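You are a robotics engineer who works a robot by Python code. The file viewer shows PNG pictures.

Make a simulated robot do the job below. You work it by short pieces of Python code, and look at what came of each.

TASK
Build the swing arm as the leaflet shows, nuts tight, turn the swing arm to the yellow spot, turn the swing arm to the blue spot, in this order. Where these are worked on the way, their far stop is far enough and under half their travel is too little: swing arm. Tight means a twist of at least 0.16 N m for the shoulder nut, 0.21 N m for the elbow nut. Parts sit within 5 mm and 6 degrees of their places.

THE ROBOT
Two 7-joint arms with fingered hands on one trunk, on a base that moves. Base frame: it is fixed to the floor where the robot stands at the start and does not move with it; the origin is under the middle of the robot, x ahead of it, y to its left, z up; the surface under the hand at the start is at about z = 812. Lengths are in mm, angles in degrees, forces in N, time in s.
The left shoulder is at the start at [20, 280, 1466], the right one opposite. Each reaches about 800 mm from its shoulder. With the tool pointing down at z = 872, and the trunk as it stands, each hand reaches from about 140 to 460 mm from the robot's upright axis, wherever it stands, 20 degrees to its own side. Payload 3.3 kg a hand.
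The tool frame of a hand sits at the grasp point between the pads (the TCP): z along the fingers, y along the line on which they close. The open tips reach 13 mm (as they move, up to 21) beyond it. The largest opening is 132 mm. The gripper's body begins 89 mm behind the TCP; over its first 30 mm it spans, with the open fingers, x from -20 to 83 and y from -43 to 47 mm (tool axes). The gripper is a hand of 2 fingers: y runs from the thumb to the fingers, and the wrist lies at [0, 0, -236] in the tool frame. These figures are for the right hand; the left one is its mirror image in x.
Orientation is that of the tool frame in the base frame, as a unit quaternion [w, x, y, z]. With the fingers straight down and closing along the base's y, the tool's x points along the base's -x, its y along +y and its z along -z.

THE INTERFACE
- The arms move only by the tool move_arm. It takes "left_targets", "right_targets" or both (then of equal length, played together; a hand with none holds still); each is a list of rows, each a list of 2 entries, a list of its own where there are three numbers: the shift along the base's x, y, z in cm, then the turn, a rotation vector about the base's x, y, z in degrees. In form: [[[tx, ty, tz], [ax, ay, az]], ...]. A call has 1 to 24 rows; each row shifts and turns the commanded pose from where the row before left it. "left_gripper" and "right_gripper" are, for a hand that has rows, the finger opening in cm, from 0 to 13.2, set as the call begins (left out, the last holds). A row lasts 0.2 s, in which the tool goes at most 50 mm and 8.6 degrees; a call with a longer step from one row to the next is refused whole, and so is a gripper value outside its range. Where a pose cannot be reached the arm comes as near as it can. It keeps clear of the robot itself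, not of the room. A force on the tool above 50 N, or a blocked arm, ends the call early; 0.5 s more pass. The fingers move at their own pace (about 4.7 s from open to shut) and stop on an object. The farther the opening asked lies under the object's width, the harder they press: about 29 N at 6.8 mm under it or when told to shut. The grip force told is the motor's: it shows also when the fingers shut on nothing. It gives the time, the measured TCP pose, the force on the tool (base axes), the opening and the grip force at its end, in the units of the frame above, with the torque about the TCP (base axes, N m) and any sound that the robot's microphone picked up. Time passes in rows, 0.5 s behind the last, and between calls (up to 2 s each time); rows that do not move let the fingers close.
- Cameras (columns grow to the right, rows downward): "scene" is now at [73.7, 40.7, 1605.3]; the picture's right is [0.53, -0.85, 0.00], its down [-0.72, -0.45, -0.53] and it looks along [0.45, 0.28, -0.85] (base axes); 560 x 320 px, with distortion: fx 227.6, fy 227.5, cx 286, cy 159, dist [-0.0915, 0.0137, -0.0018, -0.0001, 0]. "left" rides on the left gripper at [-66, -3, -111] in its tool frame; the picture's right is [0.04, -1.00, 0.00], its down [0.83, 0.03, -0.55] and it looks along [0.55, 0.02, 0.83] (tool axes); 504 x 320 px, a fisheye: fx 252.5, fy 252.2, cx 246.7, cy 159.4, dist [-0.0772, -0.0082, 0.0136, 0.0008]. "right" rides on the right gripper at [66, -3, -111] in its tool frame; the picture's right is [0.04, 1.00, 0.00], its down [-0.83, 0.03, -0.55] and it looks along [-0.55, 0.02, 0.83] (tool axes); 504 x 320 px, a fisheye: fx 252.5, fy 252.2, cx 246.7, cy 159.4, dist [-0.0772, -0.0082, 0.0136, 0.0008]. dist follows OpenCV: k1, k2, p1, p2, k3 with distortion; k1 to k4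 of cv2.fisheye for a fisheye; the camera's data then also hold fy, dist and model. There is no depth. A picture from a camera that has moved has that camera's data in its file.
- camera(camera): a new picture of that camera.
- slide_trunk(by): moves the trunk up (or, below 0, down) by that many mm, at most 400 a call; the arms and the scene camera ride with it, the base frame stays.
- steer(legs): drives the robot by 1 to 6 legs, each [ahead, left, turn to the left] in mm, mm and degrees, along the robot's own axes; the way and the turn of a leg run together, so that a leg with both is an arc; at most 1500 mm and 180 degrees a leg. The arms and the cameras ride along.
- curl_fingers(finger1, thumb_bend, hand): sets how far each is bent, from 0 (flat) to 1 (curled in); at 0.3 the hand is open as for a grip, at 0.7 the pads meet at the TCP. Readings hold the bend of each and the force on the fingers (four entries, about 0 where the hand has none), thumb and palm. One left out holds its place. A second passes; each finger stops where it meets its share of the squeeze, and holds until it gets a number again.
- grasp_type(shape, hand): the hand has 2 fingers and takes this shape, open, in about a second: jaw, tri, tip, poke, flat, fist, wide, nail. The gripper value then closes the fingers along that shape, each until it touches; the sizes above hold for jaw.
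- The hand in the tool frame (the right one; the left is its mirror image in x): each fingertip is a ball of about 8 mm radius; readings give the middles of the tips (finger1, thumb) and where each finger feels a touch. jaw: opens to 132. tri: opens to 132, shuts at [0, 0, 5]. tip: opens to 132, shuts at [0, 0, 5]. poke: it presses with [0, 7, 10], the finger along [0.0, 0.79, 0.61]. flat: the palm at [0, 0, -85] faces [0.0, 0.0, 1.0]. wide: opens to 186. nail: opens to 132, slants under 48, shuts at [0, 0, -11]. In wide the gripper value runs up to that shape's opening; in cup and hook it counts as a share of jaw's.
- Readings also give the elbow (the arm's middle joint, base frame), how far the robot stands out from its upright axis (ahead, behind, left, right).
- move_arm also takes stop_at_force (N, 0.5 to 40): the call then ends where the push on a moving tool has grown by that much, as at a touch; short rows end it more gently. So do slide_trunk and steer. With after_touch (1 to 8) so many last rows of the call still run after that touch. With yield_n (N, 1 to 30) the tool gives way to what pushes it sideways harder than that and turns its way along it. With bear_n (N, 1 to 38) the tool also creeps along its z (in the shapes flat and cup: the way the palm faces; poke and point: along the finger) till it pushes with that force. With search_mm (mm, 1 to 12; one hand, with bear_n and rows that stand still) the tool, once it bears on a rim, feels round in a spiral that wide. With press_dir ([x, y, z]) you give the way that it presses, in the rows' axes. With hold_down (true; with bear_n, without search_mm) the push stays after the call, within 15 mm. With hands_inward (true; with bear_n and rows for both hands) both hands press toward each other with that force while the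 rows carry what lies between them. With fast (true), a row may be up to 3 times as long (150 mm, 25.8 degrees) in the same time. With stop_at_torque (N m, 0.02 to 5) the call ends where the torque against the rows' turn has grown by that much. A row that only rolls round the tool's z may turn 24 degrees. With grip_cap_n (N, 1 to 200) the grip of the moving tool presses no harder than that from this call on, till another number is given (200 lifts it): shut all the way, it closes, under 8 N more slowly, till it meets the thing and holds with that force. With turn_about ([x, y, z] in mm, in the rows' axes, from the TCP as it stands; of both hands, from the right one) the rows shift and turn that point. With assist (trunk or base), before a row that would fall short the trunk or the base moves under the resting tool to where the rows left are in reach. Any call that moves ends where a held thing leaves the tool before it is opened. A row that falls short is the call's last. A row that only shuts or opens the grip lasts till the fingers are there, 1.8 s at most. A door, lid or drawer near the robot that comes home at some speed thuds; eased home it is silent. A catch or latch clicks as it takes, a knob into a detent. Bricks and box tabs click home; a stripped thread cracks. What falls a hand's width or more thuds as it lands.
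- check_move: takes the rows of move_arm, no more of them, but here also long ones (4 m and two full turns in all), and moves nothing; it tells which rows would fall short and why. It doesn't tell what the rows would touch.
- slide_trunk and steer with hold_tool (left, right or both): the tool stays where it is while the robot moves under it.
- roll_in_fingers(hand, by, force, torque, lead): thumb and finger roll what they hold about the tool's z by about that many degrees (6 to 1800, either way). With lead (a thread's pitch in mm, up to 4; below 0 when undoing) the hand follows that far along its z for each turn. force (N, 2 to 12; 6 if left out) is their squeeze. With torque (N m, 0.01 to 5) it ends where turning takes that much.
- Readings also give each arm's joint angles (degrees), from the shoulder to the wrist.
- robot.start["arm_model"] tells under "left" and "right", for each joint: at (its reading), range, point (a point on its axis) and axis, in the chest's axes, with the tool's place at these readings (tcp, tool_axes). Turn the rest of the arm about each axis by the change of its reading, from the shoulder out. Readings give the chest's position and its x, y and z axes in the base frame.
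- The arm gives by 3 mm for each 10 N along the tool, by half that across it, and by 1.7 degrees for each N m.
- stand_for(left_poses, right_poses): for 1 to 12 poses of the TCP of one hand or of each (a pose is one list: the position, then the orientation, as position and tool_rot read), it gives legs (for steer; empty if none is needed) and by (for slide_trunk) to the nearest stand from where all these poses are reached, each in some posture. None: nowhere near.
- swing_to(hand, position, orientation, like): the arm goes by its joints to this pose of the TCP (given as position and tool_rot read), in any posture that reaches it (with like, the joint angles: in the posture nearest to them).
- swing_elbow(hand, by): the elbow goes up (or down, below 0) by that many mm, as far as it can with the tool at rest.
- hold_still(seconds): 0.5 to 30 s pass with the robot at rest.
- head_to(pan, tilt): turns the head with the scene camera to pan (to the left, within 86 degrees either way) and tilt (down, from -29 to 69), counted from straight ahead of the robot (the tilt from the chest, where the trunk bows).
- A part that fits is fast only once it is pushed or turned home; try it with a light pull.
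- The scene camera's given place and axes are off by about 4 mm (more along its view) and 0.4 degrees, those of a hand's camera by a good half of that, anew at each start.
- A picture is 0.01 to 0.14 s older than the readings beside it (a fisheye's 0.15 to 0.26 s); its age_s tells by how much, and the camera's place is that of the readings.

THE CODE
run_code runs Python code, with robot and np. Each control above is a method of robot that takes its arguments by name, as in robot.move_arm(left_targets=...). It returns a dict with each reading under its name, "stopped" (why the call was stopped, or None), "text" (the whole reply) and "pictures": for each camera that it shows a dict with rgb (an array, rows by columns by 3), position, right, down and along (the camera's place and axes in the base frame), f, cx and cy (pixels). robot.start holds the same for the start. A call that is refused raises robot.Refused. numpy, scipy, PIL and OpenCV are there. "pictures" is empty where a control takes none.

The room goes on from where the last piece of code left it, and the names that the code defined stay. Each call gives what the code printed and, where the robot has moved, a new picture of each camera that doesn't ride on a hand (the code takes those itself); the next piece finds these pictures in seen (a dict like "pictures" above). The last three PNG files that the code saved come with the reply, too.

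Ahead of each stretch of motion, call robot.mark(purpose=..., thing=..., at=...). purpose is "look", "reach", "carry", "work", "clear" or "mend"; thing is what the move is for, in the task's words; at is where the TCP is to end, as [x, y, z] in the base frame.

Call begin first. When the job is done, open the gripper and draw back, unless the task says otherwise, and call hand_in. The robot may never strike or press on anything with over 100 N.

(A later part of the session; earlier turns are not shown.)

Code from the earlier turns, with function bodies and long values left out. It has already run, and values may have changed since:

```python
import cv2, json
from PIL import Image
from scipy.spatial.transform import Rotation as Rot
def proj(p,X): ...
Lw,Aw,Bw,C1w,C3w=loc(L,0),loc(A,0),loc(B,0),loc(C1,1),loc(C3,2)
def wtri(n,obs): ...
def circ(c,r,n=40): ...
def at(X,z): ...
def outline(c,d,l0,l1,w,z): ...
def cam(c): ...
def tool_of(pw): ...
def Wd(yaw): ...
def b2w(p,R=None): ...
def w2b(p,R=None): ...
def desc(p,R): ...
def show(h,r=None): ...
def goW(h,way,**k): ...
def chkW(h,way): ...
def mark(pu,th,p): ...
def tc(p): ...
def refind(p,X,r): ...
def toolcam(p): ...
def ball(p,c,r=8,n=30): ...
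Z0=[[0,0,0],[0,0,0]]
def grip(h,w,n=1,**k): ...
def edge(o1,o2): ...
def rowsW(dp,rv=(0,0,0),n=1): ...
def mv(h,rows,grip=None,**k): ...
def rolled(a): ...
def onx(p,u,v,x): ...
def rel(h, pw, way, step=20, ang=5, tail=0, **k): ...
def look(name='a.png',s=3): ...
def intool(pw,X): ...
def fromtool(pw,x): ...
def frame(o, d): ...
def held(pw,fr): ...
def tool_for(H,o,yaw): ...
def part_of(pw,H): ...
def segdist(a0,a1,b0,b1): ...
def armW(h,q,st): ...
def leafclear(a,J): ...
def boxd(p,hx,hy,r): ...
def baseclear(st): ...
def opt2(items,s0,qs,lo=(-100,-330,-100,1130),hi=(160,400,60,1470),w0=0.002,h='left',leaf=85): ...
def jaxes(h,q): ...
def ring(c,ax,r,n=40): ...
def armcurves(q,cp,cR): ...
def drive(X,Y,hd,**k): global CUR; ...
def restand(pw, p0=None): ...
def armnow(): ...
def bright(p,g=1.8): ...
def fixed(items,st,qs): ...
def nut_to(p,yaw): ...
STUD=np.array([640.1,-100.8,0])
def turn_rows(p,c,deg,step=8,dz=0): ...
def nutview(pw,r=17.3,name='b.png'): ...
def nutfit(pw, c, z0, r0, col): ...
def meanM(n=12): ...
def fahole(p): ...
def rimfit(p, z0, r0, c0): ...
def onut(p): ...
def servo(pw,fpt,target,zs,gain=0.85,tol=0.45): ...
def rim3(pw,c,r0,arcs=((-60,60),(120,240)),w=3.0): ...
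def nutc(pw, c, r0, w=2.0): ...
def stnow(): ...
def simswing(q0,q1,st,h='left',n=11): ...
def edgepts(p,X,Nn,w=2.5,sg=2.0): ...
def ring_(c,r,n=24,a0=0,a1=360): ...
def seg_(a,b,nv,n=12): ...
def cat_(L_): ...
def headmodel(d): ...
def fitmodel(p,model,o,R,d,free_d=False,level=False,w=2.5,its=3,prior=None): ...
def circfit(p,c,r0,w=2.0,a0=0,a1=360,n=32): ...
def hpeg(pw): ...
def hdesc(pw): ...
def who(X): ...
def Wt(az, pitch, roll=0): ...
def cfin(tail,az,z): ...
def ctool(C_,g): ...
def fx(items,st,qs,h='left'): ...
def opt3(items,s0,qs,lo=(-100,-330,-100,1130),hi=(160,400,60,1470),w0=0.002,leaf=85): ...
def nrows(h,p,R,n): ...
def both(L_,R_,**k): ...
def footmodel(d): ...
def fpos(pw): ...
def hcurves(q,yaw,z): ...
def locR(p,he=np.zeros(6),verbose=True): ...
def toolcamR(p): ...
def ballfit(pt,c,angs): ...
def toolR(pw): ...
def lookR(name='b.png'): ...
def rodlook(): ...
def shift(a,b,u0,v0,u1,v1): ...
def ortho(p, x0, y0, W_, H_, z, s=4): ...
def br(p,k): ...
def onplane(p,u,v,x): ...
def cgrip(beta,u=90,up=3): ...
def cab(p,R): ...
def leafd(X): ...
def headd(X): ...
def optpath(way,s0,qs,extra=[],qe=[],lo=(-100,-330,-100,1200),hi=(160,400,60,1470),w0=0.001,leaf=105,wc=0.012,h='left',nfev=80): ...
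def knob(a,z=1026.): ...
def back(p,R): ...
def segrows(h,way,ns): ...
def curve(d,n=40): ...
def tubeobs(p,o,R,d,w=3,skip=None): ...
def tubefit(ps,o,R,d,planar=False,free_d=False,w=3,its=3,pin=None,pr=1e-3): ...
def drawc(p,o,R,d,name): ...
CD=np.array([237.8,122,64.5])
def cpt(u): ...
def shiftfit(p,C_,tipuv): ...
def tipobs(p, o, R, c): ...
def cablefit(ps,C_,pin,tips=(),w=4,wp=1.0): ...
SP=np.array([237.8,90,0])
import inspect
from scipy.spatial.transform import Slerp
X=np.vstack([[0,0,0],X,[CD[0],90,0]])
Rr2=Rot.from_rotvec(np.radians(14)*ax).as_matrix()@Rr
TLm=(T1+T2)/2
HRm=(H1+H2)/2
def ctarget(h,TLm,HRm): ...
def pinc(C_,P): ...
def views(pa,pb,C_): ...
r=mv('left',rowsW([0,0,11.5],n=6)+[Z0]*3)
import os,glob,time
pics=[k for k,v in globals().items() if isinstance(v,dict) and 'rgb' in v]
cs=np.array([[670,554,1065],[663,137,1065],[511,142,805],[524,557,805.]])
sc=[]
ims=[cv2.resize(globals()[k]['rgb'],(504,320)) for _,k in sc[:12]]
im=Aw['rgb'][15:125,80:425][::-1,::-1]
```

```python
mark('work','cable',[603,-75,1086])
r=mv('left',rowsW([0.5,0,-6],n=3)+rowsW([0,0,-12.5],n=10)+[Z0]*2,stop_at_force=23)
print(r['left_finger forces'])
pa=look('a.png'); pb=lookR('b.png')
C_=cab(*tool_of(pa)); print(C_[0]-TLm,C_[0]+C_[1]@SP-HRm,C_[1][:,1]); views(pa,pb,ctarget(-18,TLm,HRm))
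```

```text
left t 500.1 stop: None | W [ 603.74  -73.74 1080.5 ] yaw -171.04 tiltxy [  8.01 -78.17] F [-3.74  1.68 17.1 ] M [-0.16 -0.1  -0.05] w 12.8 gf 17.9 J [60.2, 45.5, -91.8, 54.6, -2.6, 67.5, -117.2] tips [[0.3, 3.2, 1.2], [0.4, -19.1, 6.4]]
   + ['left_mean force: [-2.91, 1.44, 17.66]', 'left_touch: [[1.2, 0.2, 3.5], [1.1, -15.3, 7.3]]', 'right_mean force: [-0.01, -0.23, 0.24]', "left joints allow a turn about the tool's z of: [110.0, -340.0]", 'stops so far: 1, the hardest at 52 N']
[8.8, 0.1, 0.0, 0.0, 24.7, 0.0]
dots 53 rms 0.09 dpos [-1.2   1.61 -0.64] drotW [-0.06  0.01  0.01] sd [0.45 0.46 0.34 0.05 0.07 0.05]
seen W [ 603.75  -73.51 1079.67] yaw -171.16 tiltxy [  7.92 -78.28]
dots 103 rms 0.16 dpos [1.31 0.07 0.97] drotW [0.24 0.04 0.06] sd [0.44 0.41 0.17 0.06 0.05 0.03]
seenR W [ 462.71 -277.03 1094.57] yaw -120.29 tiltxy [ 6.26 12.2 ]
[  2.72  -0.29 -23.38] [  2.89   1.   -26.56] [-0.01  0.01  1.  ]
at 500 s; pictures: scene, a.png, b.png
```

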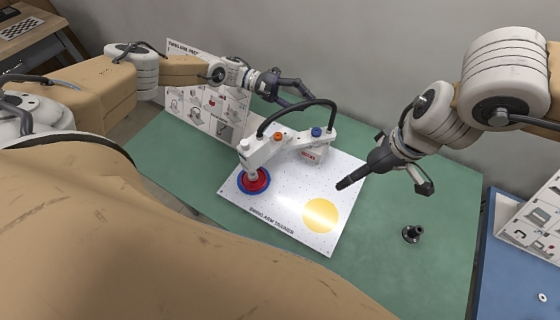

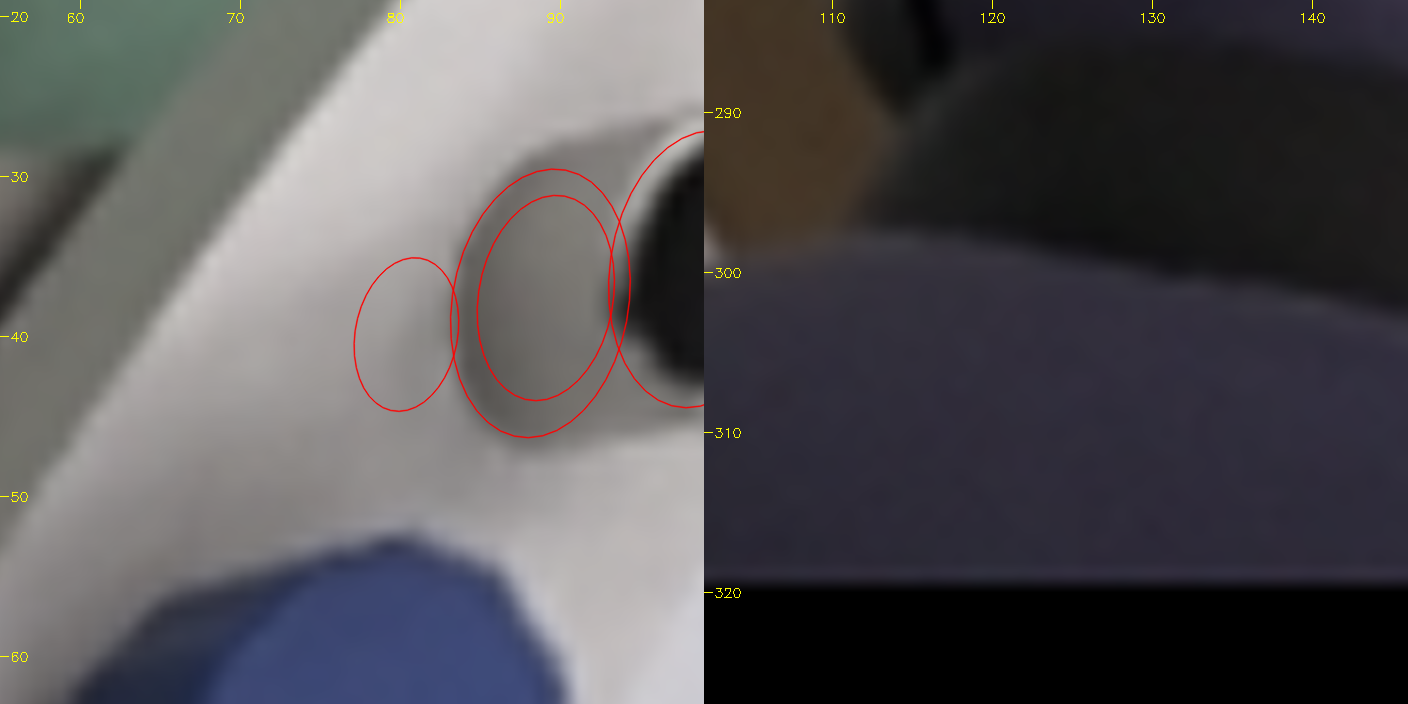

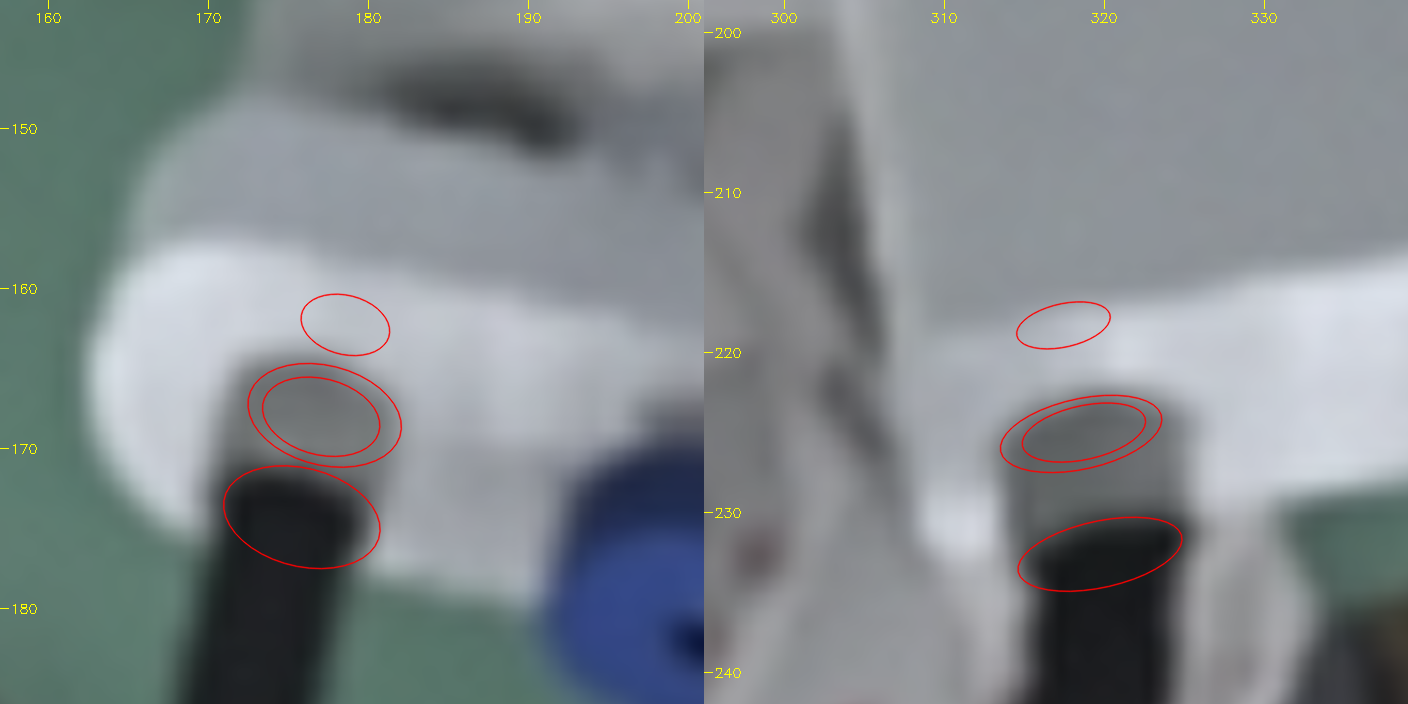

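```python
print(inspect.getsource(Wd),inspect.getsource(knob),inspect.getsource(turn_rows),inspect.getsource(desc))
pn,Rn=tool_of(pa); print(Rn.round(2)); print(Wd(149).round(2), Wd(329).round(2))
CFm=ctarget(-18,TLm,HRm); YC=CFm[0]+X@CFm[1].T
hp=[[x,y,z] for x in (-90,-50,-15,20) for y in (-45,0,47) for z in (-89,-120,-160)]+[[0,s*y,z] for s in (1,-1) for y,z in ((33,5),(45,-20),(55,-45),(50,-70))]
hp=np.array(hp,float)
def clr(p,R):
    Hh=p+hp@R.T
    return round(np.linalg.norm(Hh[:,None]-YC[None],axis=2).min()-7), round(headd(Hh)), round(leafd(np.vstack([Hh,p-236*R[:,2]])))
for yaw in (149,329): print(yaw,np.degrees(Rot.from_matrix(Wd(yaw)@Rn.T).magnitude()))
Rk=Wd(149); sl=Slerp([0,1],Rot.from_matrix([Rn,Rk]))
p0_=pn+[0,0,7]
W3=[(p0_-45*Rn[:,2],Rn),(np.array([555,30,1125.]),sl(0.35).as_matrix()),(np.array([480,50,1118.]),sl(0.75).as_matrix()),(knob(149,1075),Rk),(knob(149,1050),Rk)]
prev=(p0_,Rn)
for p,R in W3+[(knob(149,1026),Rk)]:
    for t in (0.33,0.66,1):
        pp=prev[0]*(1-t)+p*t; RR=Slerp([0,1],Rot.from_matrix([prev[1],R]))(t).as_matrix(); print(pp.round(),clr(pp,RR))
    prev=(p,R)
chkW('left',W3+[(knob(a),Wd(a)) for a in (149,160,170,180,190,200,212)])
PRk=(np.array([400,-540,1090.]),Wd(240-15)); chkW('right',[PRk]);
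```

```text
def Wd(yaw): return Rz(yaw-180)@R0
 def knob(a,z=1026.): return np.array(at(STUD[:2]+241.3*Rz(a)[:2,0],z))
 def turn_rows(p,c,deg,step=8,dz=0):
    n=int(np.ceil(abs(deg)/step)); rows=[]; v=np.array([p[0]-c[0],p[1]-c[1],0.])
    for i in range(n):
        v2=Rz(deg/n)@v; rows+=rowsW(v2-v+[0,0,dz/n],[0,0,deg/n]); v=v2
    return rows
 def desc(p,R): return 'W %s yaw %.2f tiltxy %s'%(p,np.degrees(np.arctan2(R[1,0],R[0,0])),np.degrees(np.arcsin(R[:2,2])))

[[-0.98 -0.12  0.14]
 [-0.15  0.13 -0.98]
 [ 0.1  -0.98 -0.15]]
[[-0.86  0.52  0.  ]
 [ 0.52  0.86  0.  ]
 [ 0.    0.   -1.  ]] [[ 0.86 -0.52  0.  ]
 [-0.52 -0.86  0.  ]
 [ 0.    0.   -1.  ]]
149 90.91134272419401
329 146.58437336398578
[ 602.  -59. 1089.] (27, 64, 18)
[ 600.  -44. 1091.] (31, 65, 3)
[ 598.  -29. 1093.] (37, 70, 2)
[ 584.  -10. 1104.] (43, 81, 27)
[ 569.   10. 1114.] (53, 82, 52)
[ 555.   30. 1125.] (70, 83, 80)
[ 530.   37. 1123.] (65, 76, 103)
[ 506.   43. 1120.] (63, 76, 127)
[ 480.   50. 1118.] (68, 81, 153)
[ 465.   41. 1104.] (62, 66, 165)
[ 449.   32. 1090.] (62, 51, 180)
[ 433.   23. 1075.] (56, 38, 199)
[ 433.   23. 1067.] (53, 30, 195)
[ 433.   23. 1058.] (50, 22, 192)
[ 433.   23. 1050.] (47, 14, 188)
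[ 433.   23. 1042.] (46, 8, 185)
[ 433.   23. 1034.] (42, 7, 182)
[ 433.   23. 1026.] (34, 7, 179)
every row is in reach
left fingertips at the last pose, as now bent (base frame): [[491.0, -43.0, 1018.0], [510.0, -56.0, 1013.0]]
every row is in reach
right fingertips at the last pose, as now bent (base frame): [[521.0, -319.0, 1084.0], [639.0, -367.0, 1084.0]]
at 500 s; pictures: scene
```

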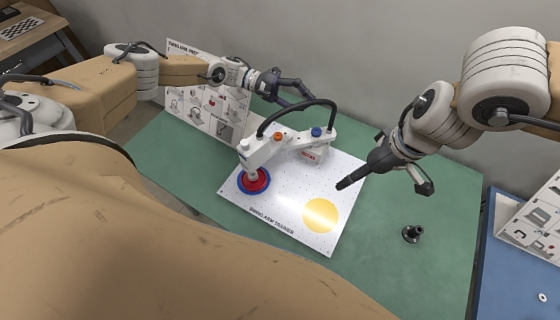

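```python
fg=np.array([[0,s*y,z] for s in (1,-1) for y,z in ((33,5),(39,-7),(45,-20),(50,-32),(55,-45),(50,-70))],float)
def fcl(p,R): return round(np.linalg.norm((p+fg@R.T)[:,None]-YC[None],axis=2).min()-7-8.5)
R1_=sl(0.12).as_matrix(); R2_=sl(0.3).as_matrix()
W3=[(p0_-10*R1_[:,2],R1_),(p0_-48*R2_[:,2]+[-5,0,0],R2_),(np.array([545,15,1128.]),sl(0.55).as_matrix()),(np.array([478,38,1115.]),sl(0.83).as_matrix()),(knob(149,1078),Rk),(knob(149,1055),Rk)]
prev=(p0_,Rn); print(clr(*prev))
for p,R in W3:
    for t in (0.33,0.66,1):
        pp=prev[0]*(1-t)+p*t; RR=Slerp([0,1],Rot.from_matrix([prev[1],R]))(t).as_matrix(); print(pp.round(),clr(pp,RR),fcl(pp,RR))
    prev=(p,R)
chkW('left',W3+[(knob(a),Wd(a)) for a in (149,160,170,180,190,200,212)]);
```

```text
(25, 65, 33)
[ 604.  -70. 1088.] (25, 70, 30) 17
[ 603.  -67. 1089.] (26, 74, 31) 17
[ 603.  -64. 1090.] (27, 80, 38) 18
[ 602.  -54. 1097.] (28, 91, 55) 19
[ 600.  -44. 1105.] (32, 105, 73) 24
[ 599.  -33. 1112.] (41, 111, 84) 32
[ 581.  -17. 1117.] (46, 101, 97) 37
[ 563.   -1. 1123.] (52, 90, 109) 44
[ 545.   15. 1128.] (58, 86, 123) 49
[ 523.   23. 1124.] (55, 77, 136) 46
[ 501.   30. 1119.] (56, 75, 150) 47
[ 478.   38. 1115.] (61, 76, 167) 53
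[ 463.   33. 1103.] (60, 64, 176) 51
[ 448.   28. 1091.] (60, 52, 187) 52
[ 433.   23. 1078.] (58, 41, 201) 49
[ 433.   23. 1070.] (54, 33, 197) 46
[ 433.   23. 1063.] (51, 26, 194) 43
[ 433.   23. 1055.] (49, 18, 190) 40
every row is in reach
left fingertips at the last pose, as now bent (base frame): [[491.0, -43.0, 1018.0], [510.0, -56.0, 1013.0]]
at 500 s; pictures: scene
```

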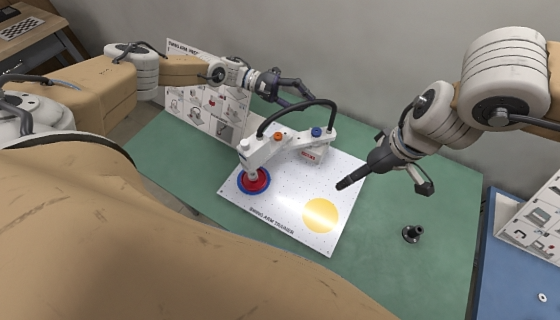

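```python
mark('clear','cable',W3[1][0])
r=mv('left',rowsW([0,0,10],n=6)+[Z0]*2,grip=4.8)
if not r['stopped'] and r['left_width']>40:
    PRk=(np.array([425,-505,1095.]),Rr2)
    L_=segrows('left',W3,[3,5,6,6,5,3])+[Z0]*2
    R_=nrows('right',*PRk,18)+[Z0]*4
    r=mv('left',L_[:8])
    if not r['stopped']:
        mark('reach','swing arm',knob(149))
        r=both(L_[8:],R_)
pa=look('a.png'); pb=lookR('b.png')
```

```text
left t 501.8 stop: None | W [ 603.76  -76.03 1082.6 ] yaw -170.82 tiltxy [  8.01 -77.51] F [-0.9 -0.6  1.2] M [ 0.04 -0.02  0.03] w 48.1 gf 0.1 J [61.3, 47.0, -92.4, 57.8, -3.4, 65.2, -116.6] tips [[-0.7, 32.1, 5.3], [-0.1, -33.2, 4.9]]
   + ['left_mean force: [0.18, -0.21, -0.66]', 'right_mean force: [-0.16, -0.09, -0.53]', "left joints allow a turn about the tool's z of: [120.0, -350.0]", 'stops so far: 1, the hardest at 52 N']
  seg 4.7 3.5
  seg 7.7 3.3
  seg 12.3 3.8
  seg 12.0 4.2
  seg 12.0 3.1
  seg 7.7 0.0
left t 503.8 stop: None | W [ 599.7   -33.76 1114.2 ] yaw 178.49 tiltxy [  0.05 -57.97] F [0.06 0.41 0.2 ] M [-0.    0.02 -0.01] w 48.1 gf 0.0 J [93.8, 48.0, -123.8, 64.7, -16.5, 63.6, -128.3] tips [[-0.7, 32.1, 5.3], [-0.1, -33.2, 4.9]]
   + ["left joints allow a turn about the tool's z of: [70.0, -360.0]", 'stops so far: 1, the hardest at 52 N']
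left t 509.1 stop: None | W [ 434.08   22.01 1055.9 ] yaw 148.62 tiltxy [0. 0.] F [-0.59  0.14  0.4 ] M [0.   0.03 0.02] w 48.1 gf 0.0 J [112.5, 47.8, -124.7, 125.0, -67.1, 2.2, -135.9] tips [[-0.7, 32.1, 5.3], [-0.1, -33.2, 4.9]]
   + ['left_mean force: [0.14, 0.09, -0.02]', 'right_mean force: [0.15, -0.36, 0.03]', "left joints allow a turn about the tool's z of: [30.0, -310.0]", "right joints allow a turn about the tool's z of: [150.0, -190.0]", 'stops so far: 1, the hardest at 52 N']
right t 509.1 stop: None | W [ 425.32 -504.03 1093.5 ] yaw -120.25 tiltxy [ 6.83 12.33] F [-0.22 -0.01  0.4 ] M [-0.01  0.01  0.05] w 108.3 gf 0.2 J [105.0, 45.6, -105.4, 130.9, -66.5, -0.5, 22.6] tips [[0.2, 62.8, 4.8], [0.1, -64.5, 5.3]]
   + ['left_mean force: [0.14, 0.09, -0.02]', 'right_mean force: [0.15, -0.36, 0.03]', "left joints allow a turn about the tool's z of: [30.0, -310.0]", "right joints allow a turn about the tool's z of: [150.0, -190.0]", 'stops so far: 1, the hardest at 52 N']
dots 49 rms 0.07 dpos [ 1.06  1.15 -0.88] drotW [ 0.11  0.25 -0.19] sd [0.38 0.75 0.44 0.14 0.05 0.03]
seen W [ 433.83   23.14 1056.24] yaw 148.48 tiltxy [-0.34  0.13]
dots 35 rms 0.19 dpos [ 0.61  0.03 -0.36] drotW [0.16 0.18 0.01] sd [1.02 0.96 0.33 0.1  0.11 0.06]
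seenR W [ 425.35 -503.22 1091.45] yaw -120.27 tiltxy [ 6.61 12.65]
at 509 s; pictures: scene, a.png, b.png
```

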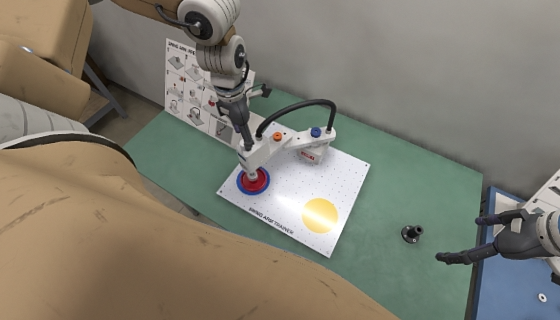

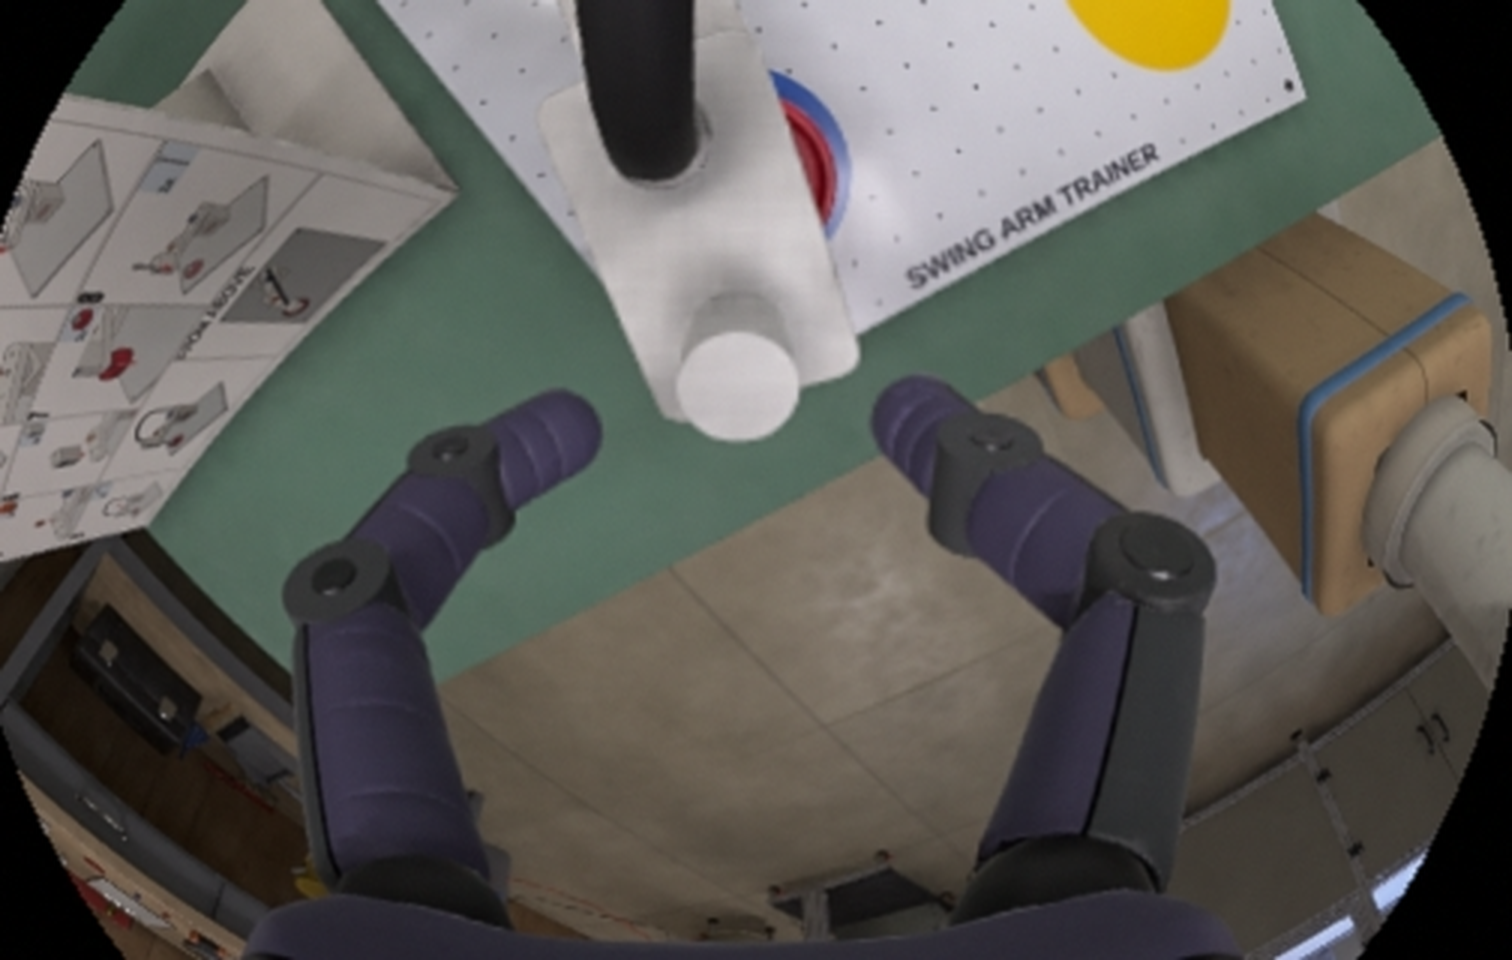

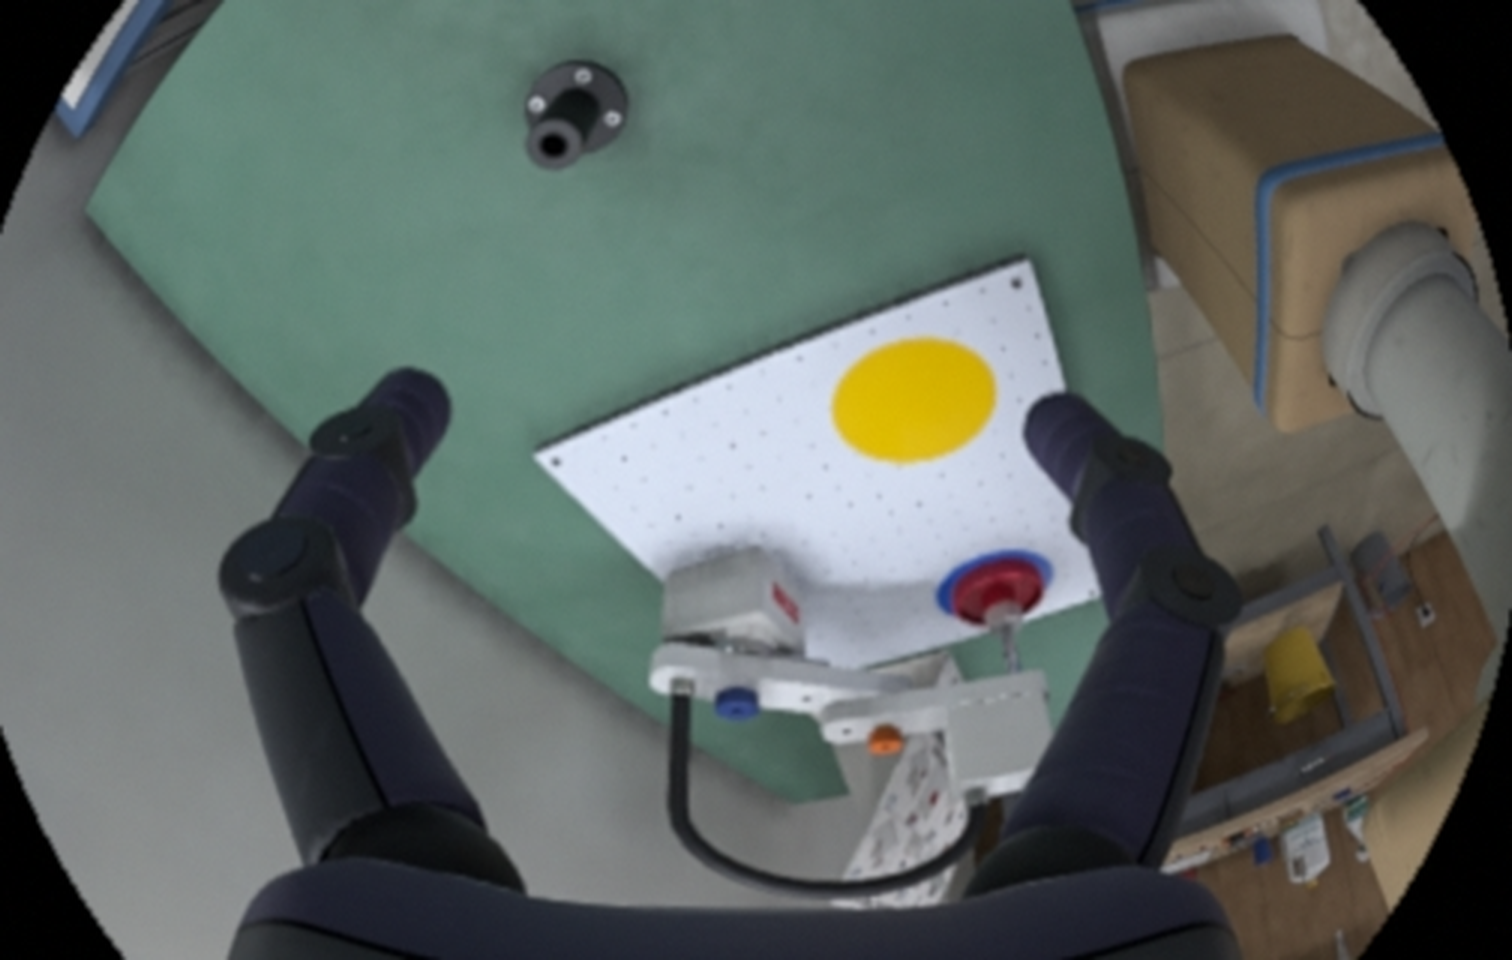

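```python
KN=circfit(pa,knob(149,1033),12); print(KN)
Cx=cablefit([pb],CFm,CFm[0]+CFm[1]@cpt(90)[0],wp=0.05)
views(pa,pb,CFm); drawc(pb,*CFm,CD,'c.png'); drawc(pa,*CFm,CD,'a.png')
```

```text
(array([ 432.48,   23.09, 1033.  ]), np.float64(12.29), np.float64(0.12))
d [-0.84 -3.47  2.29 -0.87  0.65 -0.69] [47] 0.07 | long [ 667.9 -139.7  902.9] short [481.1   7.6 992.9] v [0.01 0.01 1.  ]
at 509 s; pictures: b.png, c.png, a.png
```

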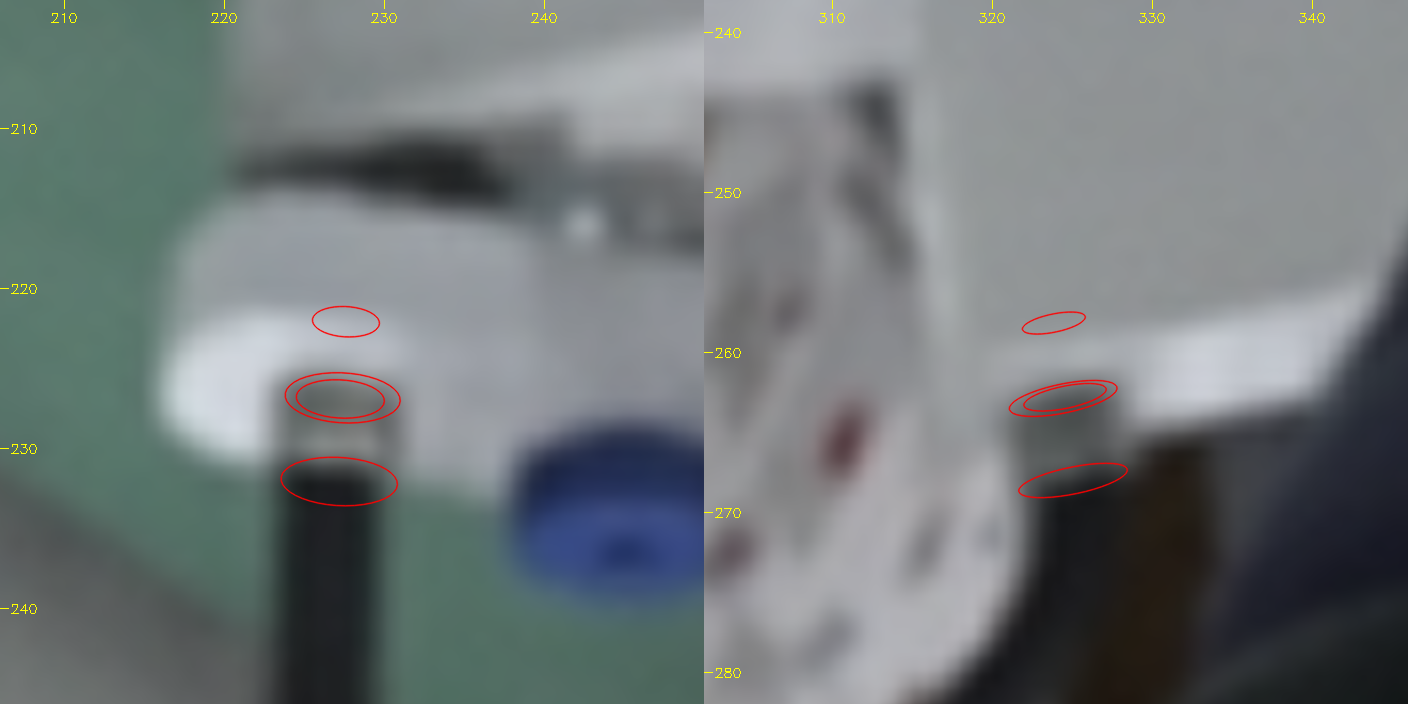

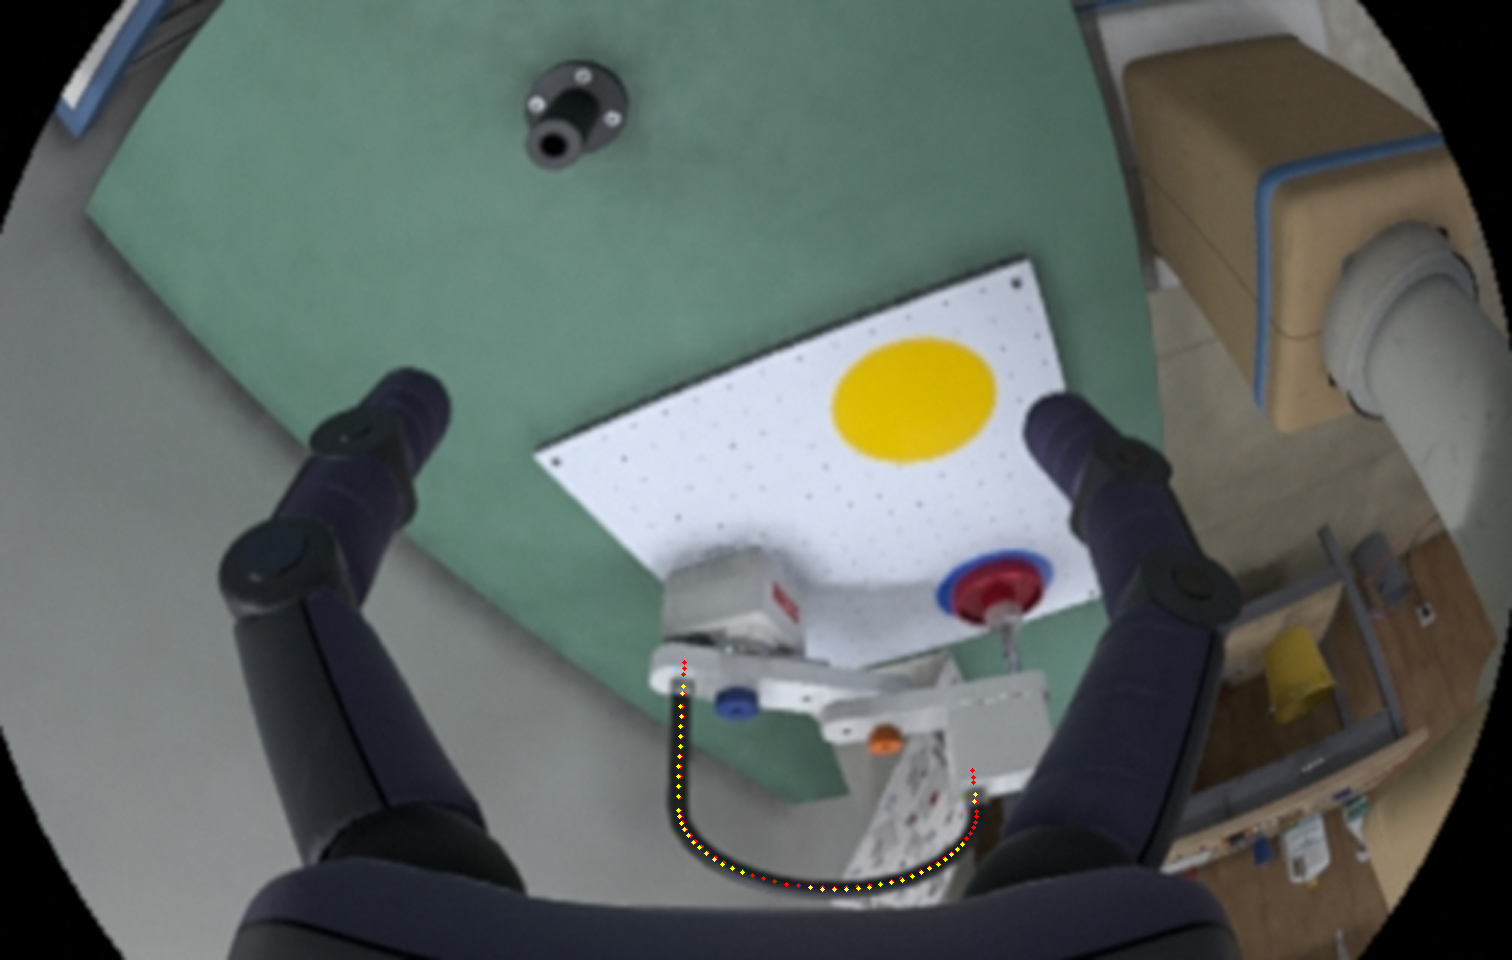

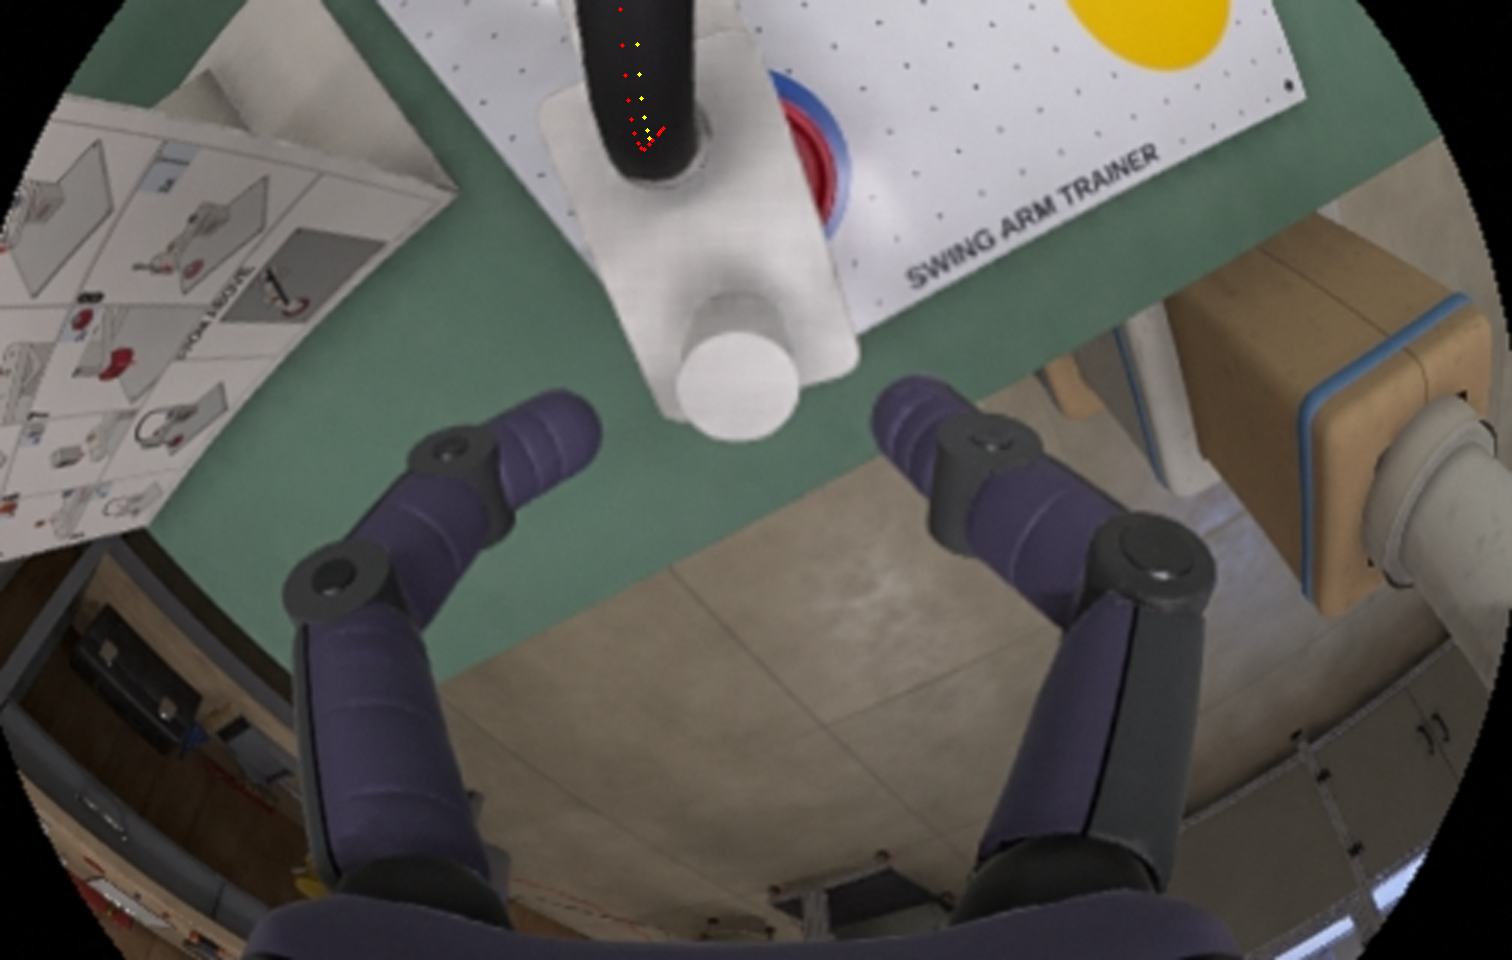

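```python
Cx=cablefit([pa,pb],CFm,CFm[0]+CFm[1]@cpt(90)[0],wp=0.05,w=6)
kp=np.array(at(KN[0][:2],1027.)); a0=np.degrees(np.arctan2(*(kp[:2]-STUD[:2])[::-1])); print(a0,np.linalg.norm(kp[:2]-STUD[:2]))
mark('reach','swing arm',kp)
r=rel('left',pa,[(kp,Wd(a0))],step=8,tail=1,stop_at_force=8) if False else rel('left',pa,[(kp,Wd(a0))],step=7,tail=1,grip=4.0)
pa=look('a.png'); print(intool(pa,kp))
```

```text
d [-0.84 -3.43  2.28 -0.84  0.63 -0.65] [6, 47] 0.07 | long [ 668.  -139.5  902.9] short [481.1   7.6 992.9] v [0.01 0.01 1.  ]
149.17524504674287 241.77215875170177
left t 510.4 stop: None | W [ 432.34   23.29 1025.5 ] yaw 149.20 tiltxy [ 0.41 -0.21] F [ 0.42  0.48 -0.2 ] M [ 0.01  0.02 -0.01] w 39.4 gf 0.0 J [107.3, 47.8, -125.9, 123.4, -64.2, -3.1, -137.2] tips [[0.1, 28.1, 5.2], [0.0, -27.9, 4.7]]
   + ["left joints allow a turn about the tool's z of: [30.0, -310.0]", 'stops so far: 1, the hardest at 52 N']
dots 46 rms 0.08 dpos [-0.11  0.84  1.19] drotW [ 0.28  0.18 -0.12] sd [0.33 0.72 0.45 0.14 0.05 0.03]
seen W [ 432.08   24.94 1027.08] yaw 148.96 tiltxy [0.14 0.02]
[-1.3  -1.38  0.08]
at 510 s; pictures: scene, a.png
```

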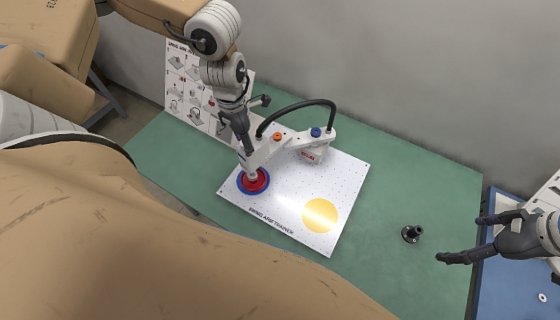

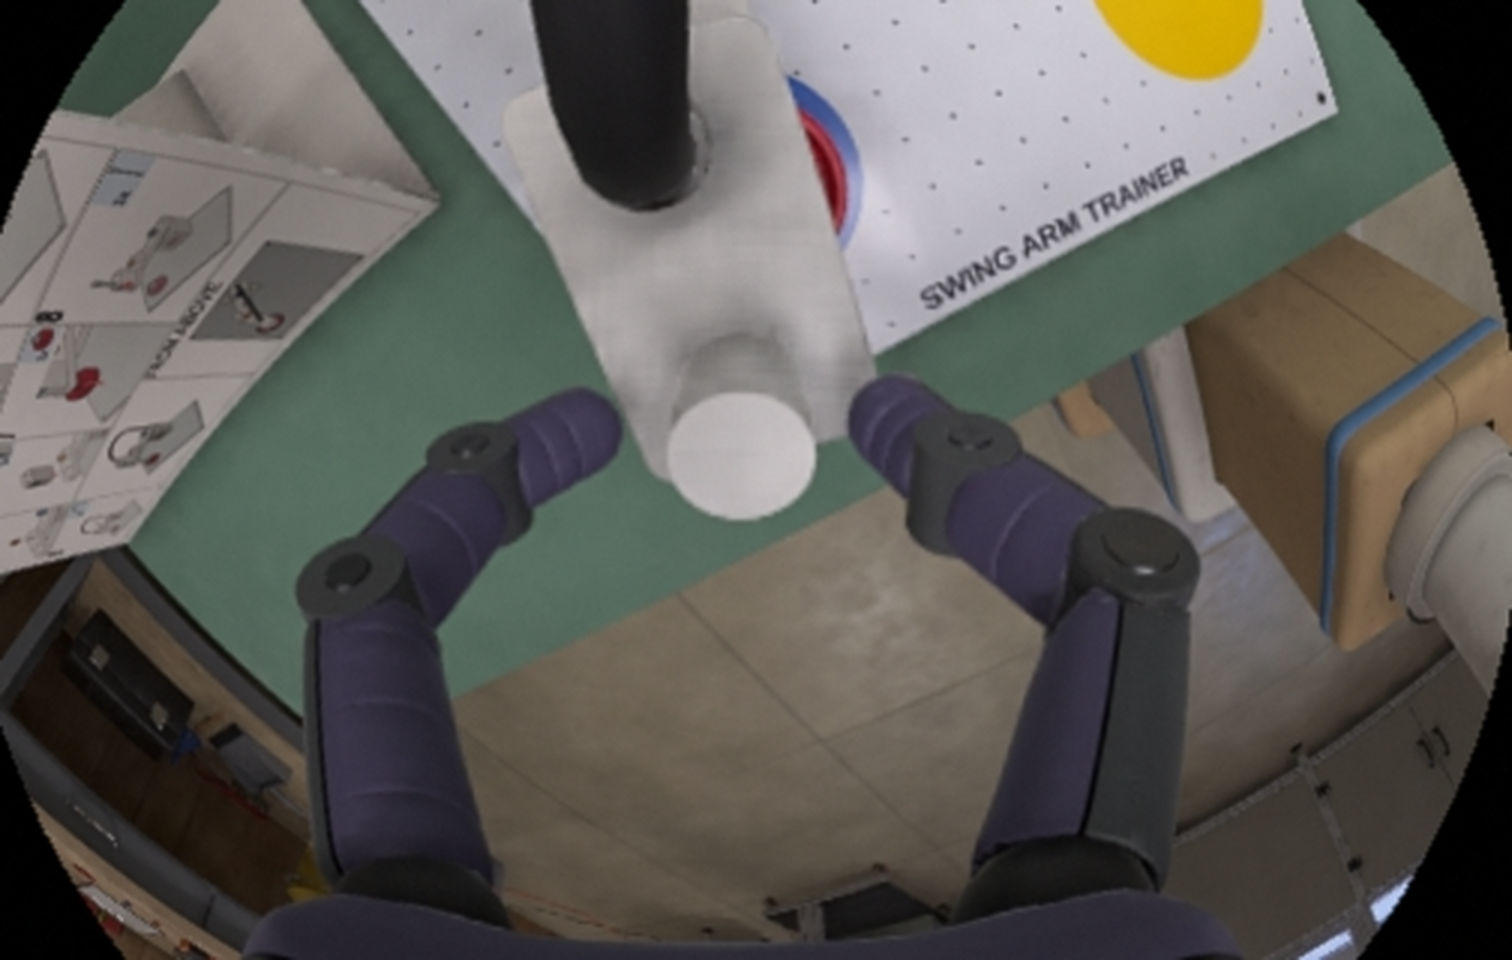

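```python
KN=circfit(pa,KN[0],12.2); print(KN,intool(pa,KN[0]))
r=mv('left',[Z0]*3,grip=1.4,grip_cap_n=10)
mark('work','swing arm',knob(212,1027))
if r['left_width']>18 and not r['stopped']:
    degs=[1,2,3]+[3.5]*14+[3,2,1]; rows=[]; a_=a0
    for d_ in degs: rows+=turn_rows(knob(a_),STUD,d_,8); a_+=d_
    print(a_)
    r=mv('left',rows+[Z0]*2)
pa=look('a.png'); pb=lookR('b.png')
KN=circfit(pa,at(fromtool(pa,[0,0,-6])[:2],1033),12.2,w=3); print(KN,intool(pa,KN[0]),np.degrees(np.arctan2(*(KN[0][:2]-STUD[:2])[::-1]))%360)
```

```text
(array([ 431.97,   23.41, 1033.  ]), np.float64(12.41), np.float64(0.09)) [-0.7  -1.36 -5.92]
left t 511.7 stop: None | W [ 432.35   23.06 1025.7 ] yaw 149.20 tiltxy [ 0.36 -0.31] F [-1.84  0.01  0.1 ] M [-0.02 -0.    0.  ] w 20.3 gf 10.1 J [107.3, 47.8, -125.9, 123.3, -64.2, -3.1, -137.2] tips [[0.5, 18.1, 4.5], [-0.2, -17.2, 5.6]]
   + ['left_mean force: [-0.21, -0.37, 0.22]', 'left_touch: [[-0.8, 11.5, 5.0], [-0.9, -10.2, 4.9]]', 'right_mean force: [-0.12, -0.13, 0.16]', "left joints allow a turn about the tool's z of: [30.0, -310.0]", 'stops so far: 1, the hardest at 52 N']
210.17524504674287
left t 516.4 stop: None | W [ 429.48 -222.69 1025.7 ] yaw -149.70 tiltxy [0.43 0.49] F [-0.23  0.75  0.1 ] M [0.05 0.01 0.  ] w 19.8 gf 9.5 J [98.1, 1.0, -109.9, 102.3, -69.6, 3.1, -46.8] tips [[0.5, 18.1, 4.5], [-0.4, -16.6, 3.7]]
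   + ['left_mean force: [-0.83, -0.19, 0.25]', 'left_touch: [[-1.2, 11.8, 5.6], [-1.1, -10.6, 4.6]]', 'right_mean force: [-0.09, 0.14, -0.05]', "left joints allow a turn about the tool's z of: [140.0, -220.0]", 'stops so far: 1, the hardest at 52 N']
dots 40 rms 0.08 dpos [ 0.3   0.25 -1.19] drotW [ 0.06  0.13 -0.15] sd [0.38 0.75 0.43 0.15 0.05 0.03]
seen W [ 429.11 -222.07 1025.74] yaw -150.01 tiltxy [0.27 0.57]
dots 38 rms 0.18 dpos [-0.36  0.95  1.56] drotW [ 0.12  0.09 -0.12] sd [1.   0.7  0.36 0.07 0.1  0.06]
seenR W [ 424.9  -504.3  1092.64] yaw -120.33 tiltxy [ 6.66 12.53]
(array([ 430.25, -221.08, 1033.  ]), np.float64(12.55), np.float64(0.52)) [-1.55  0.33 -7.24] 209.8204052496206
at 516 s; pictures: scene, a.png, b.png
```

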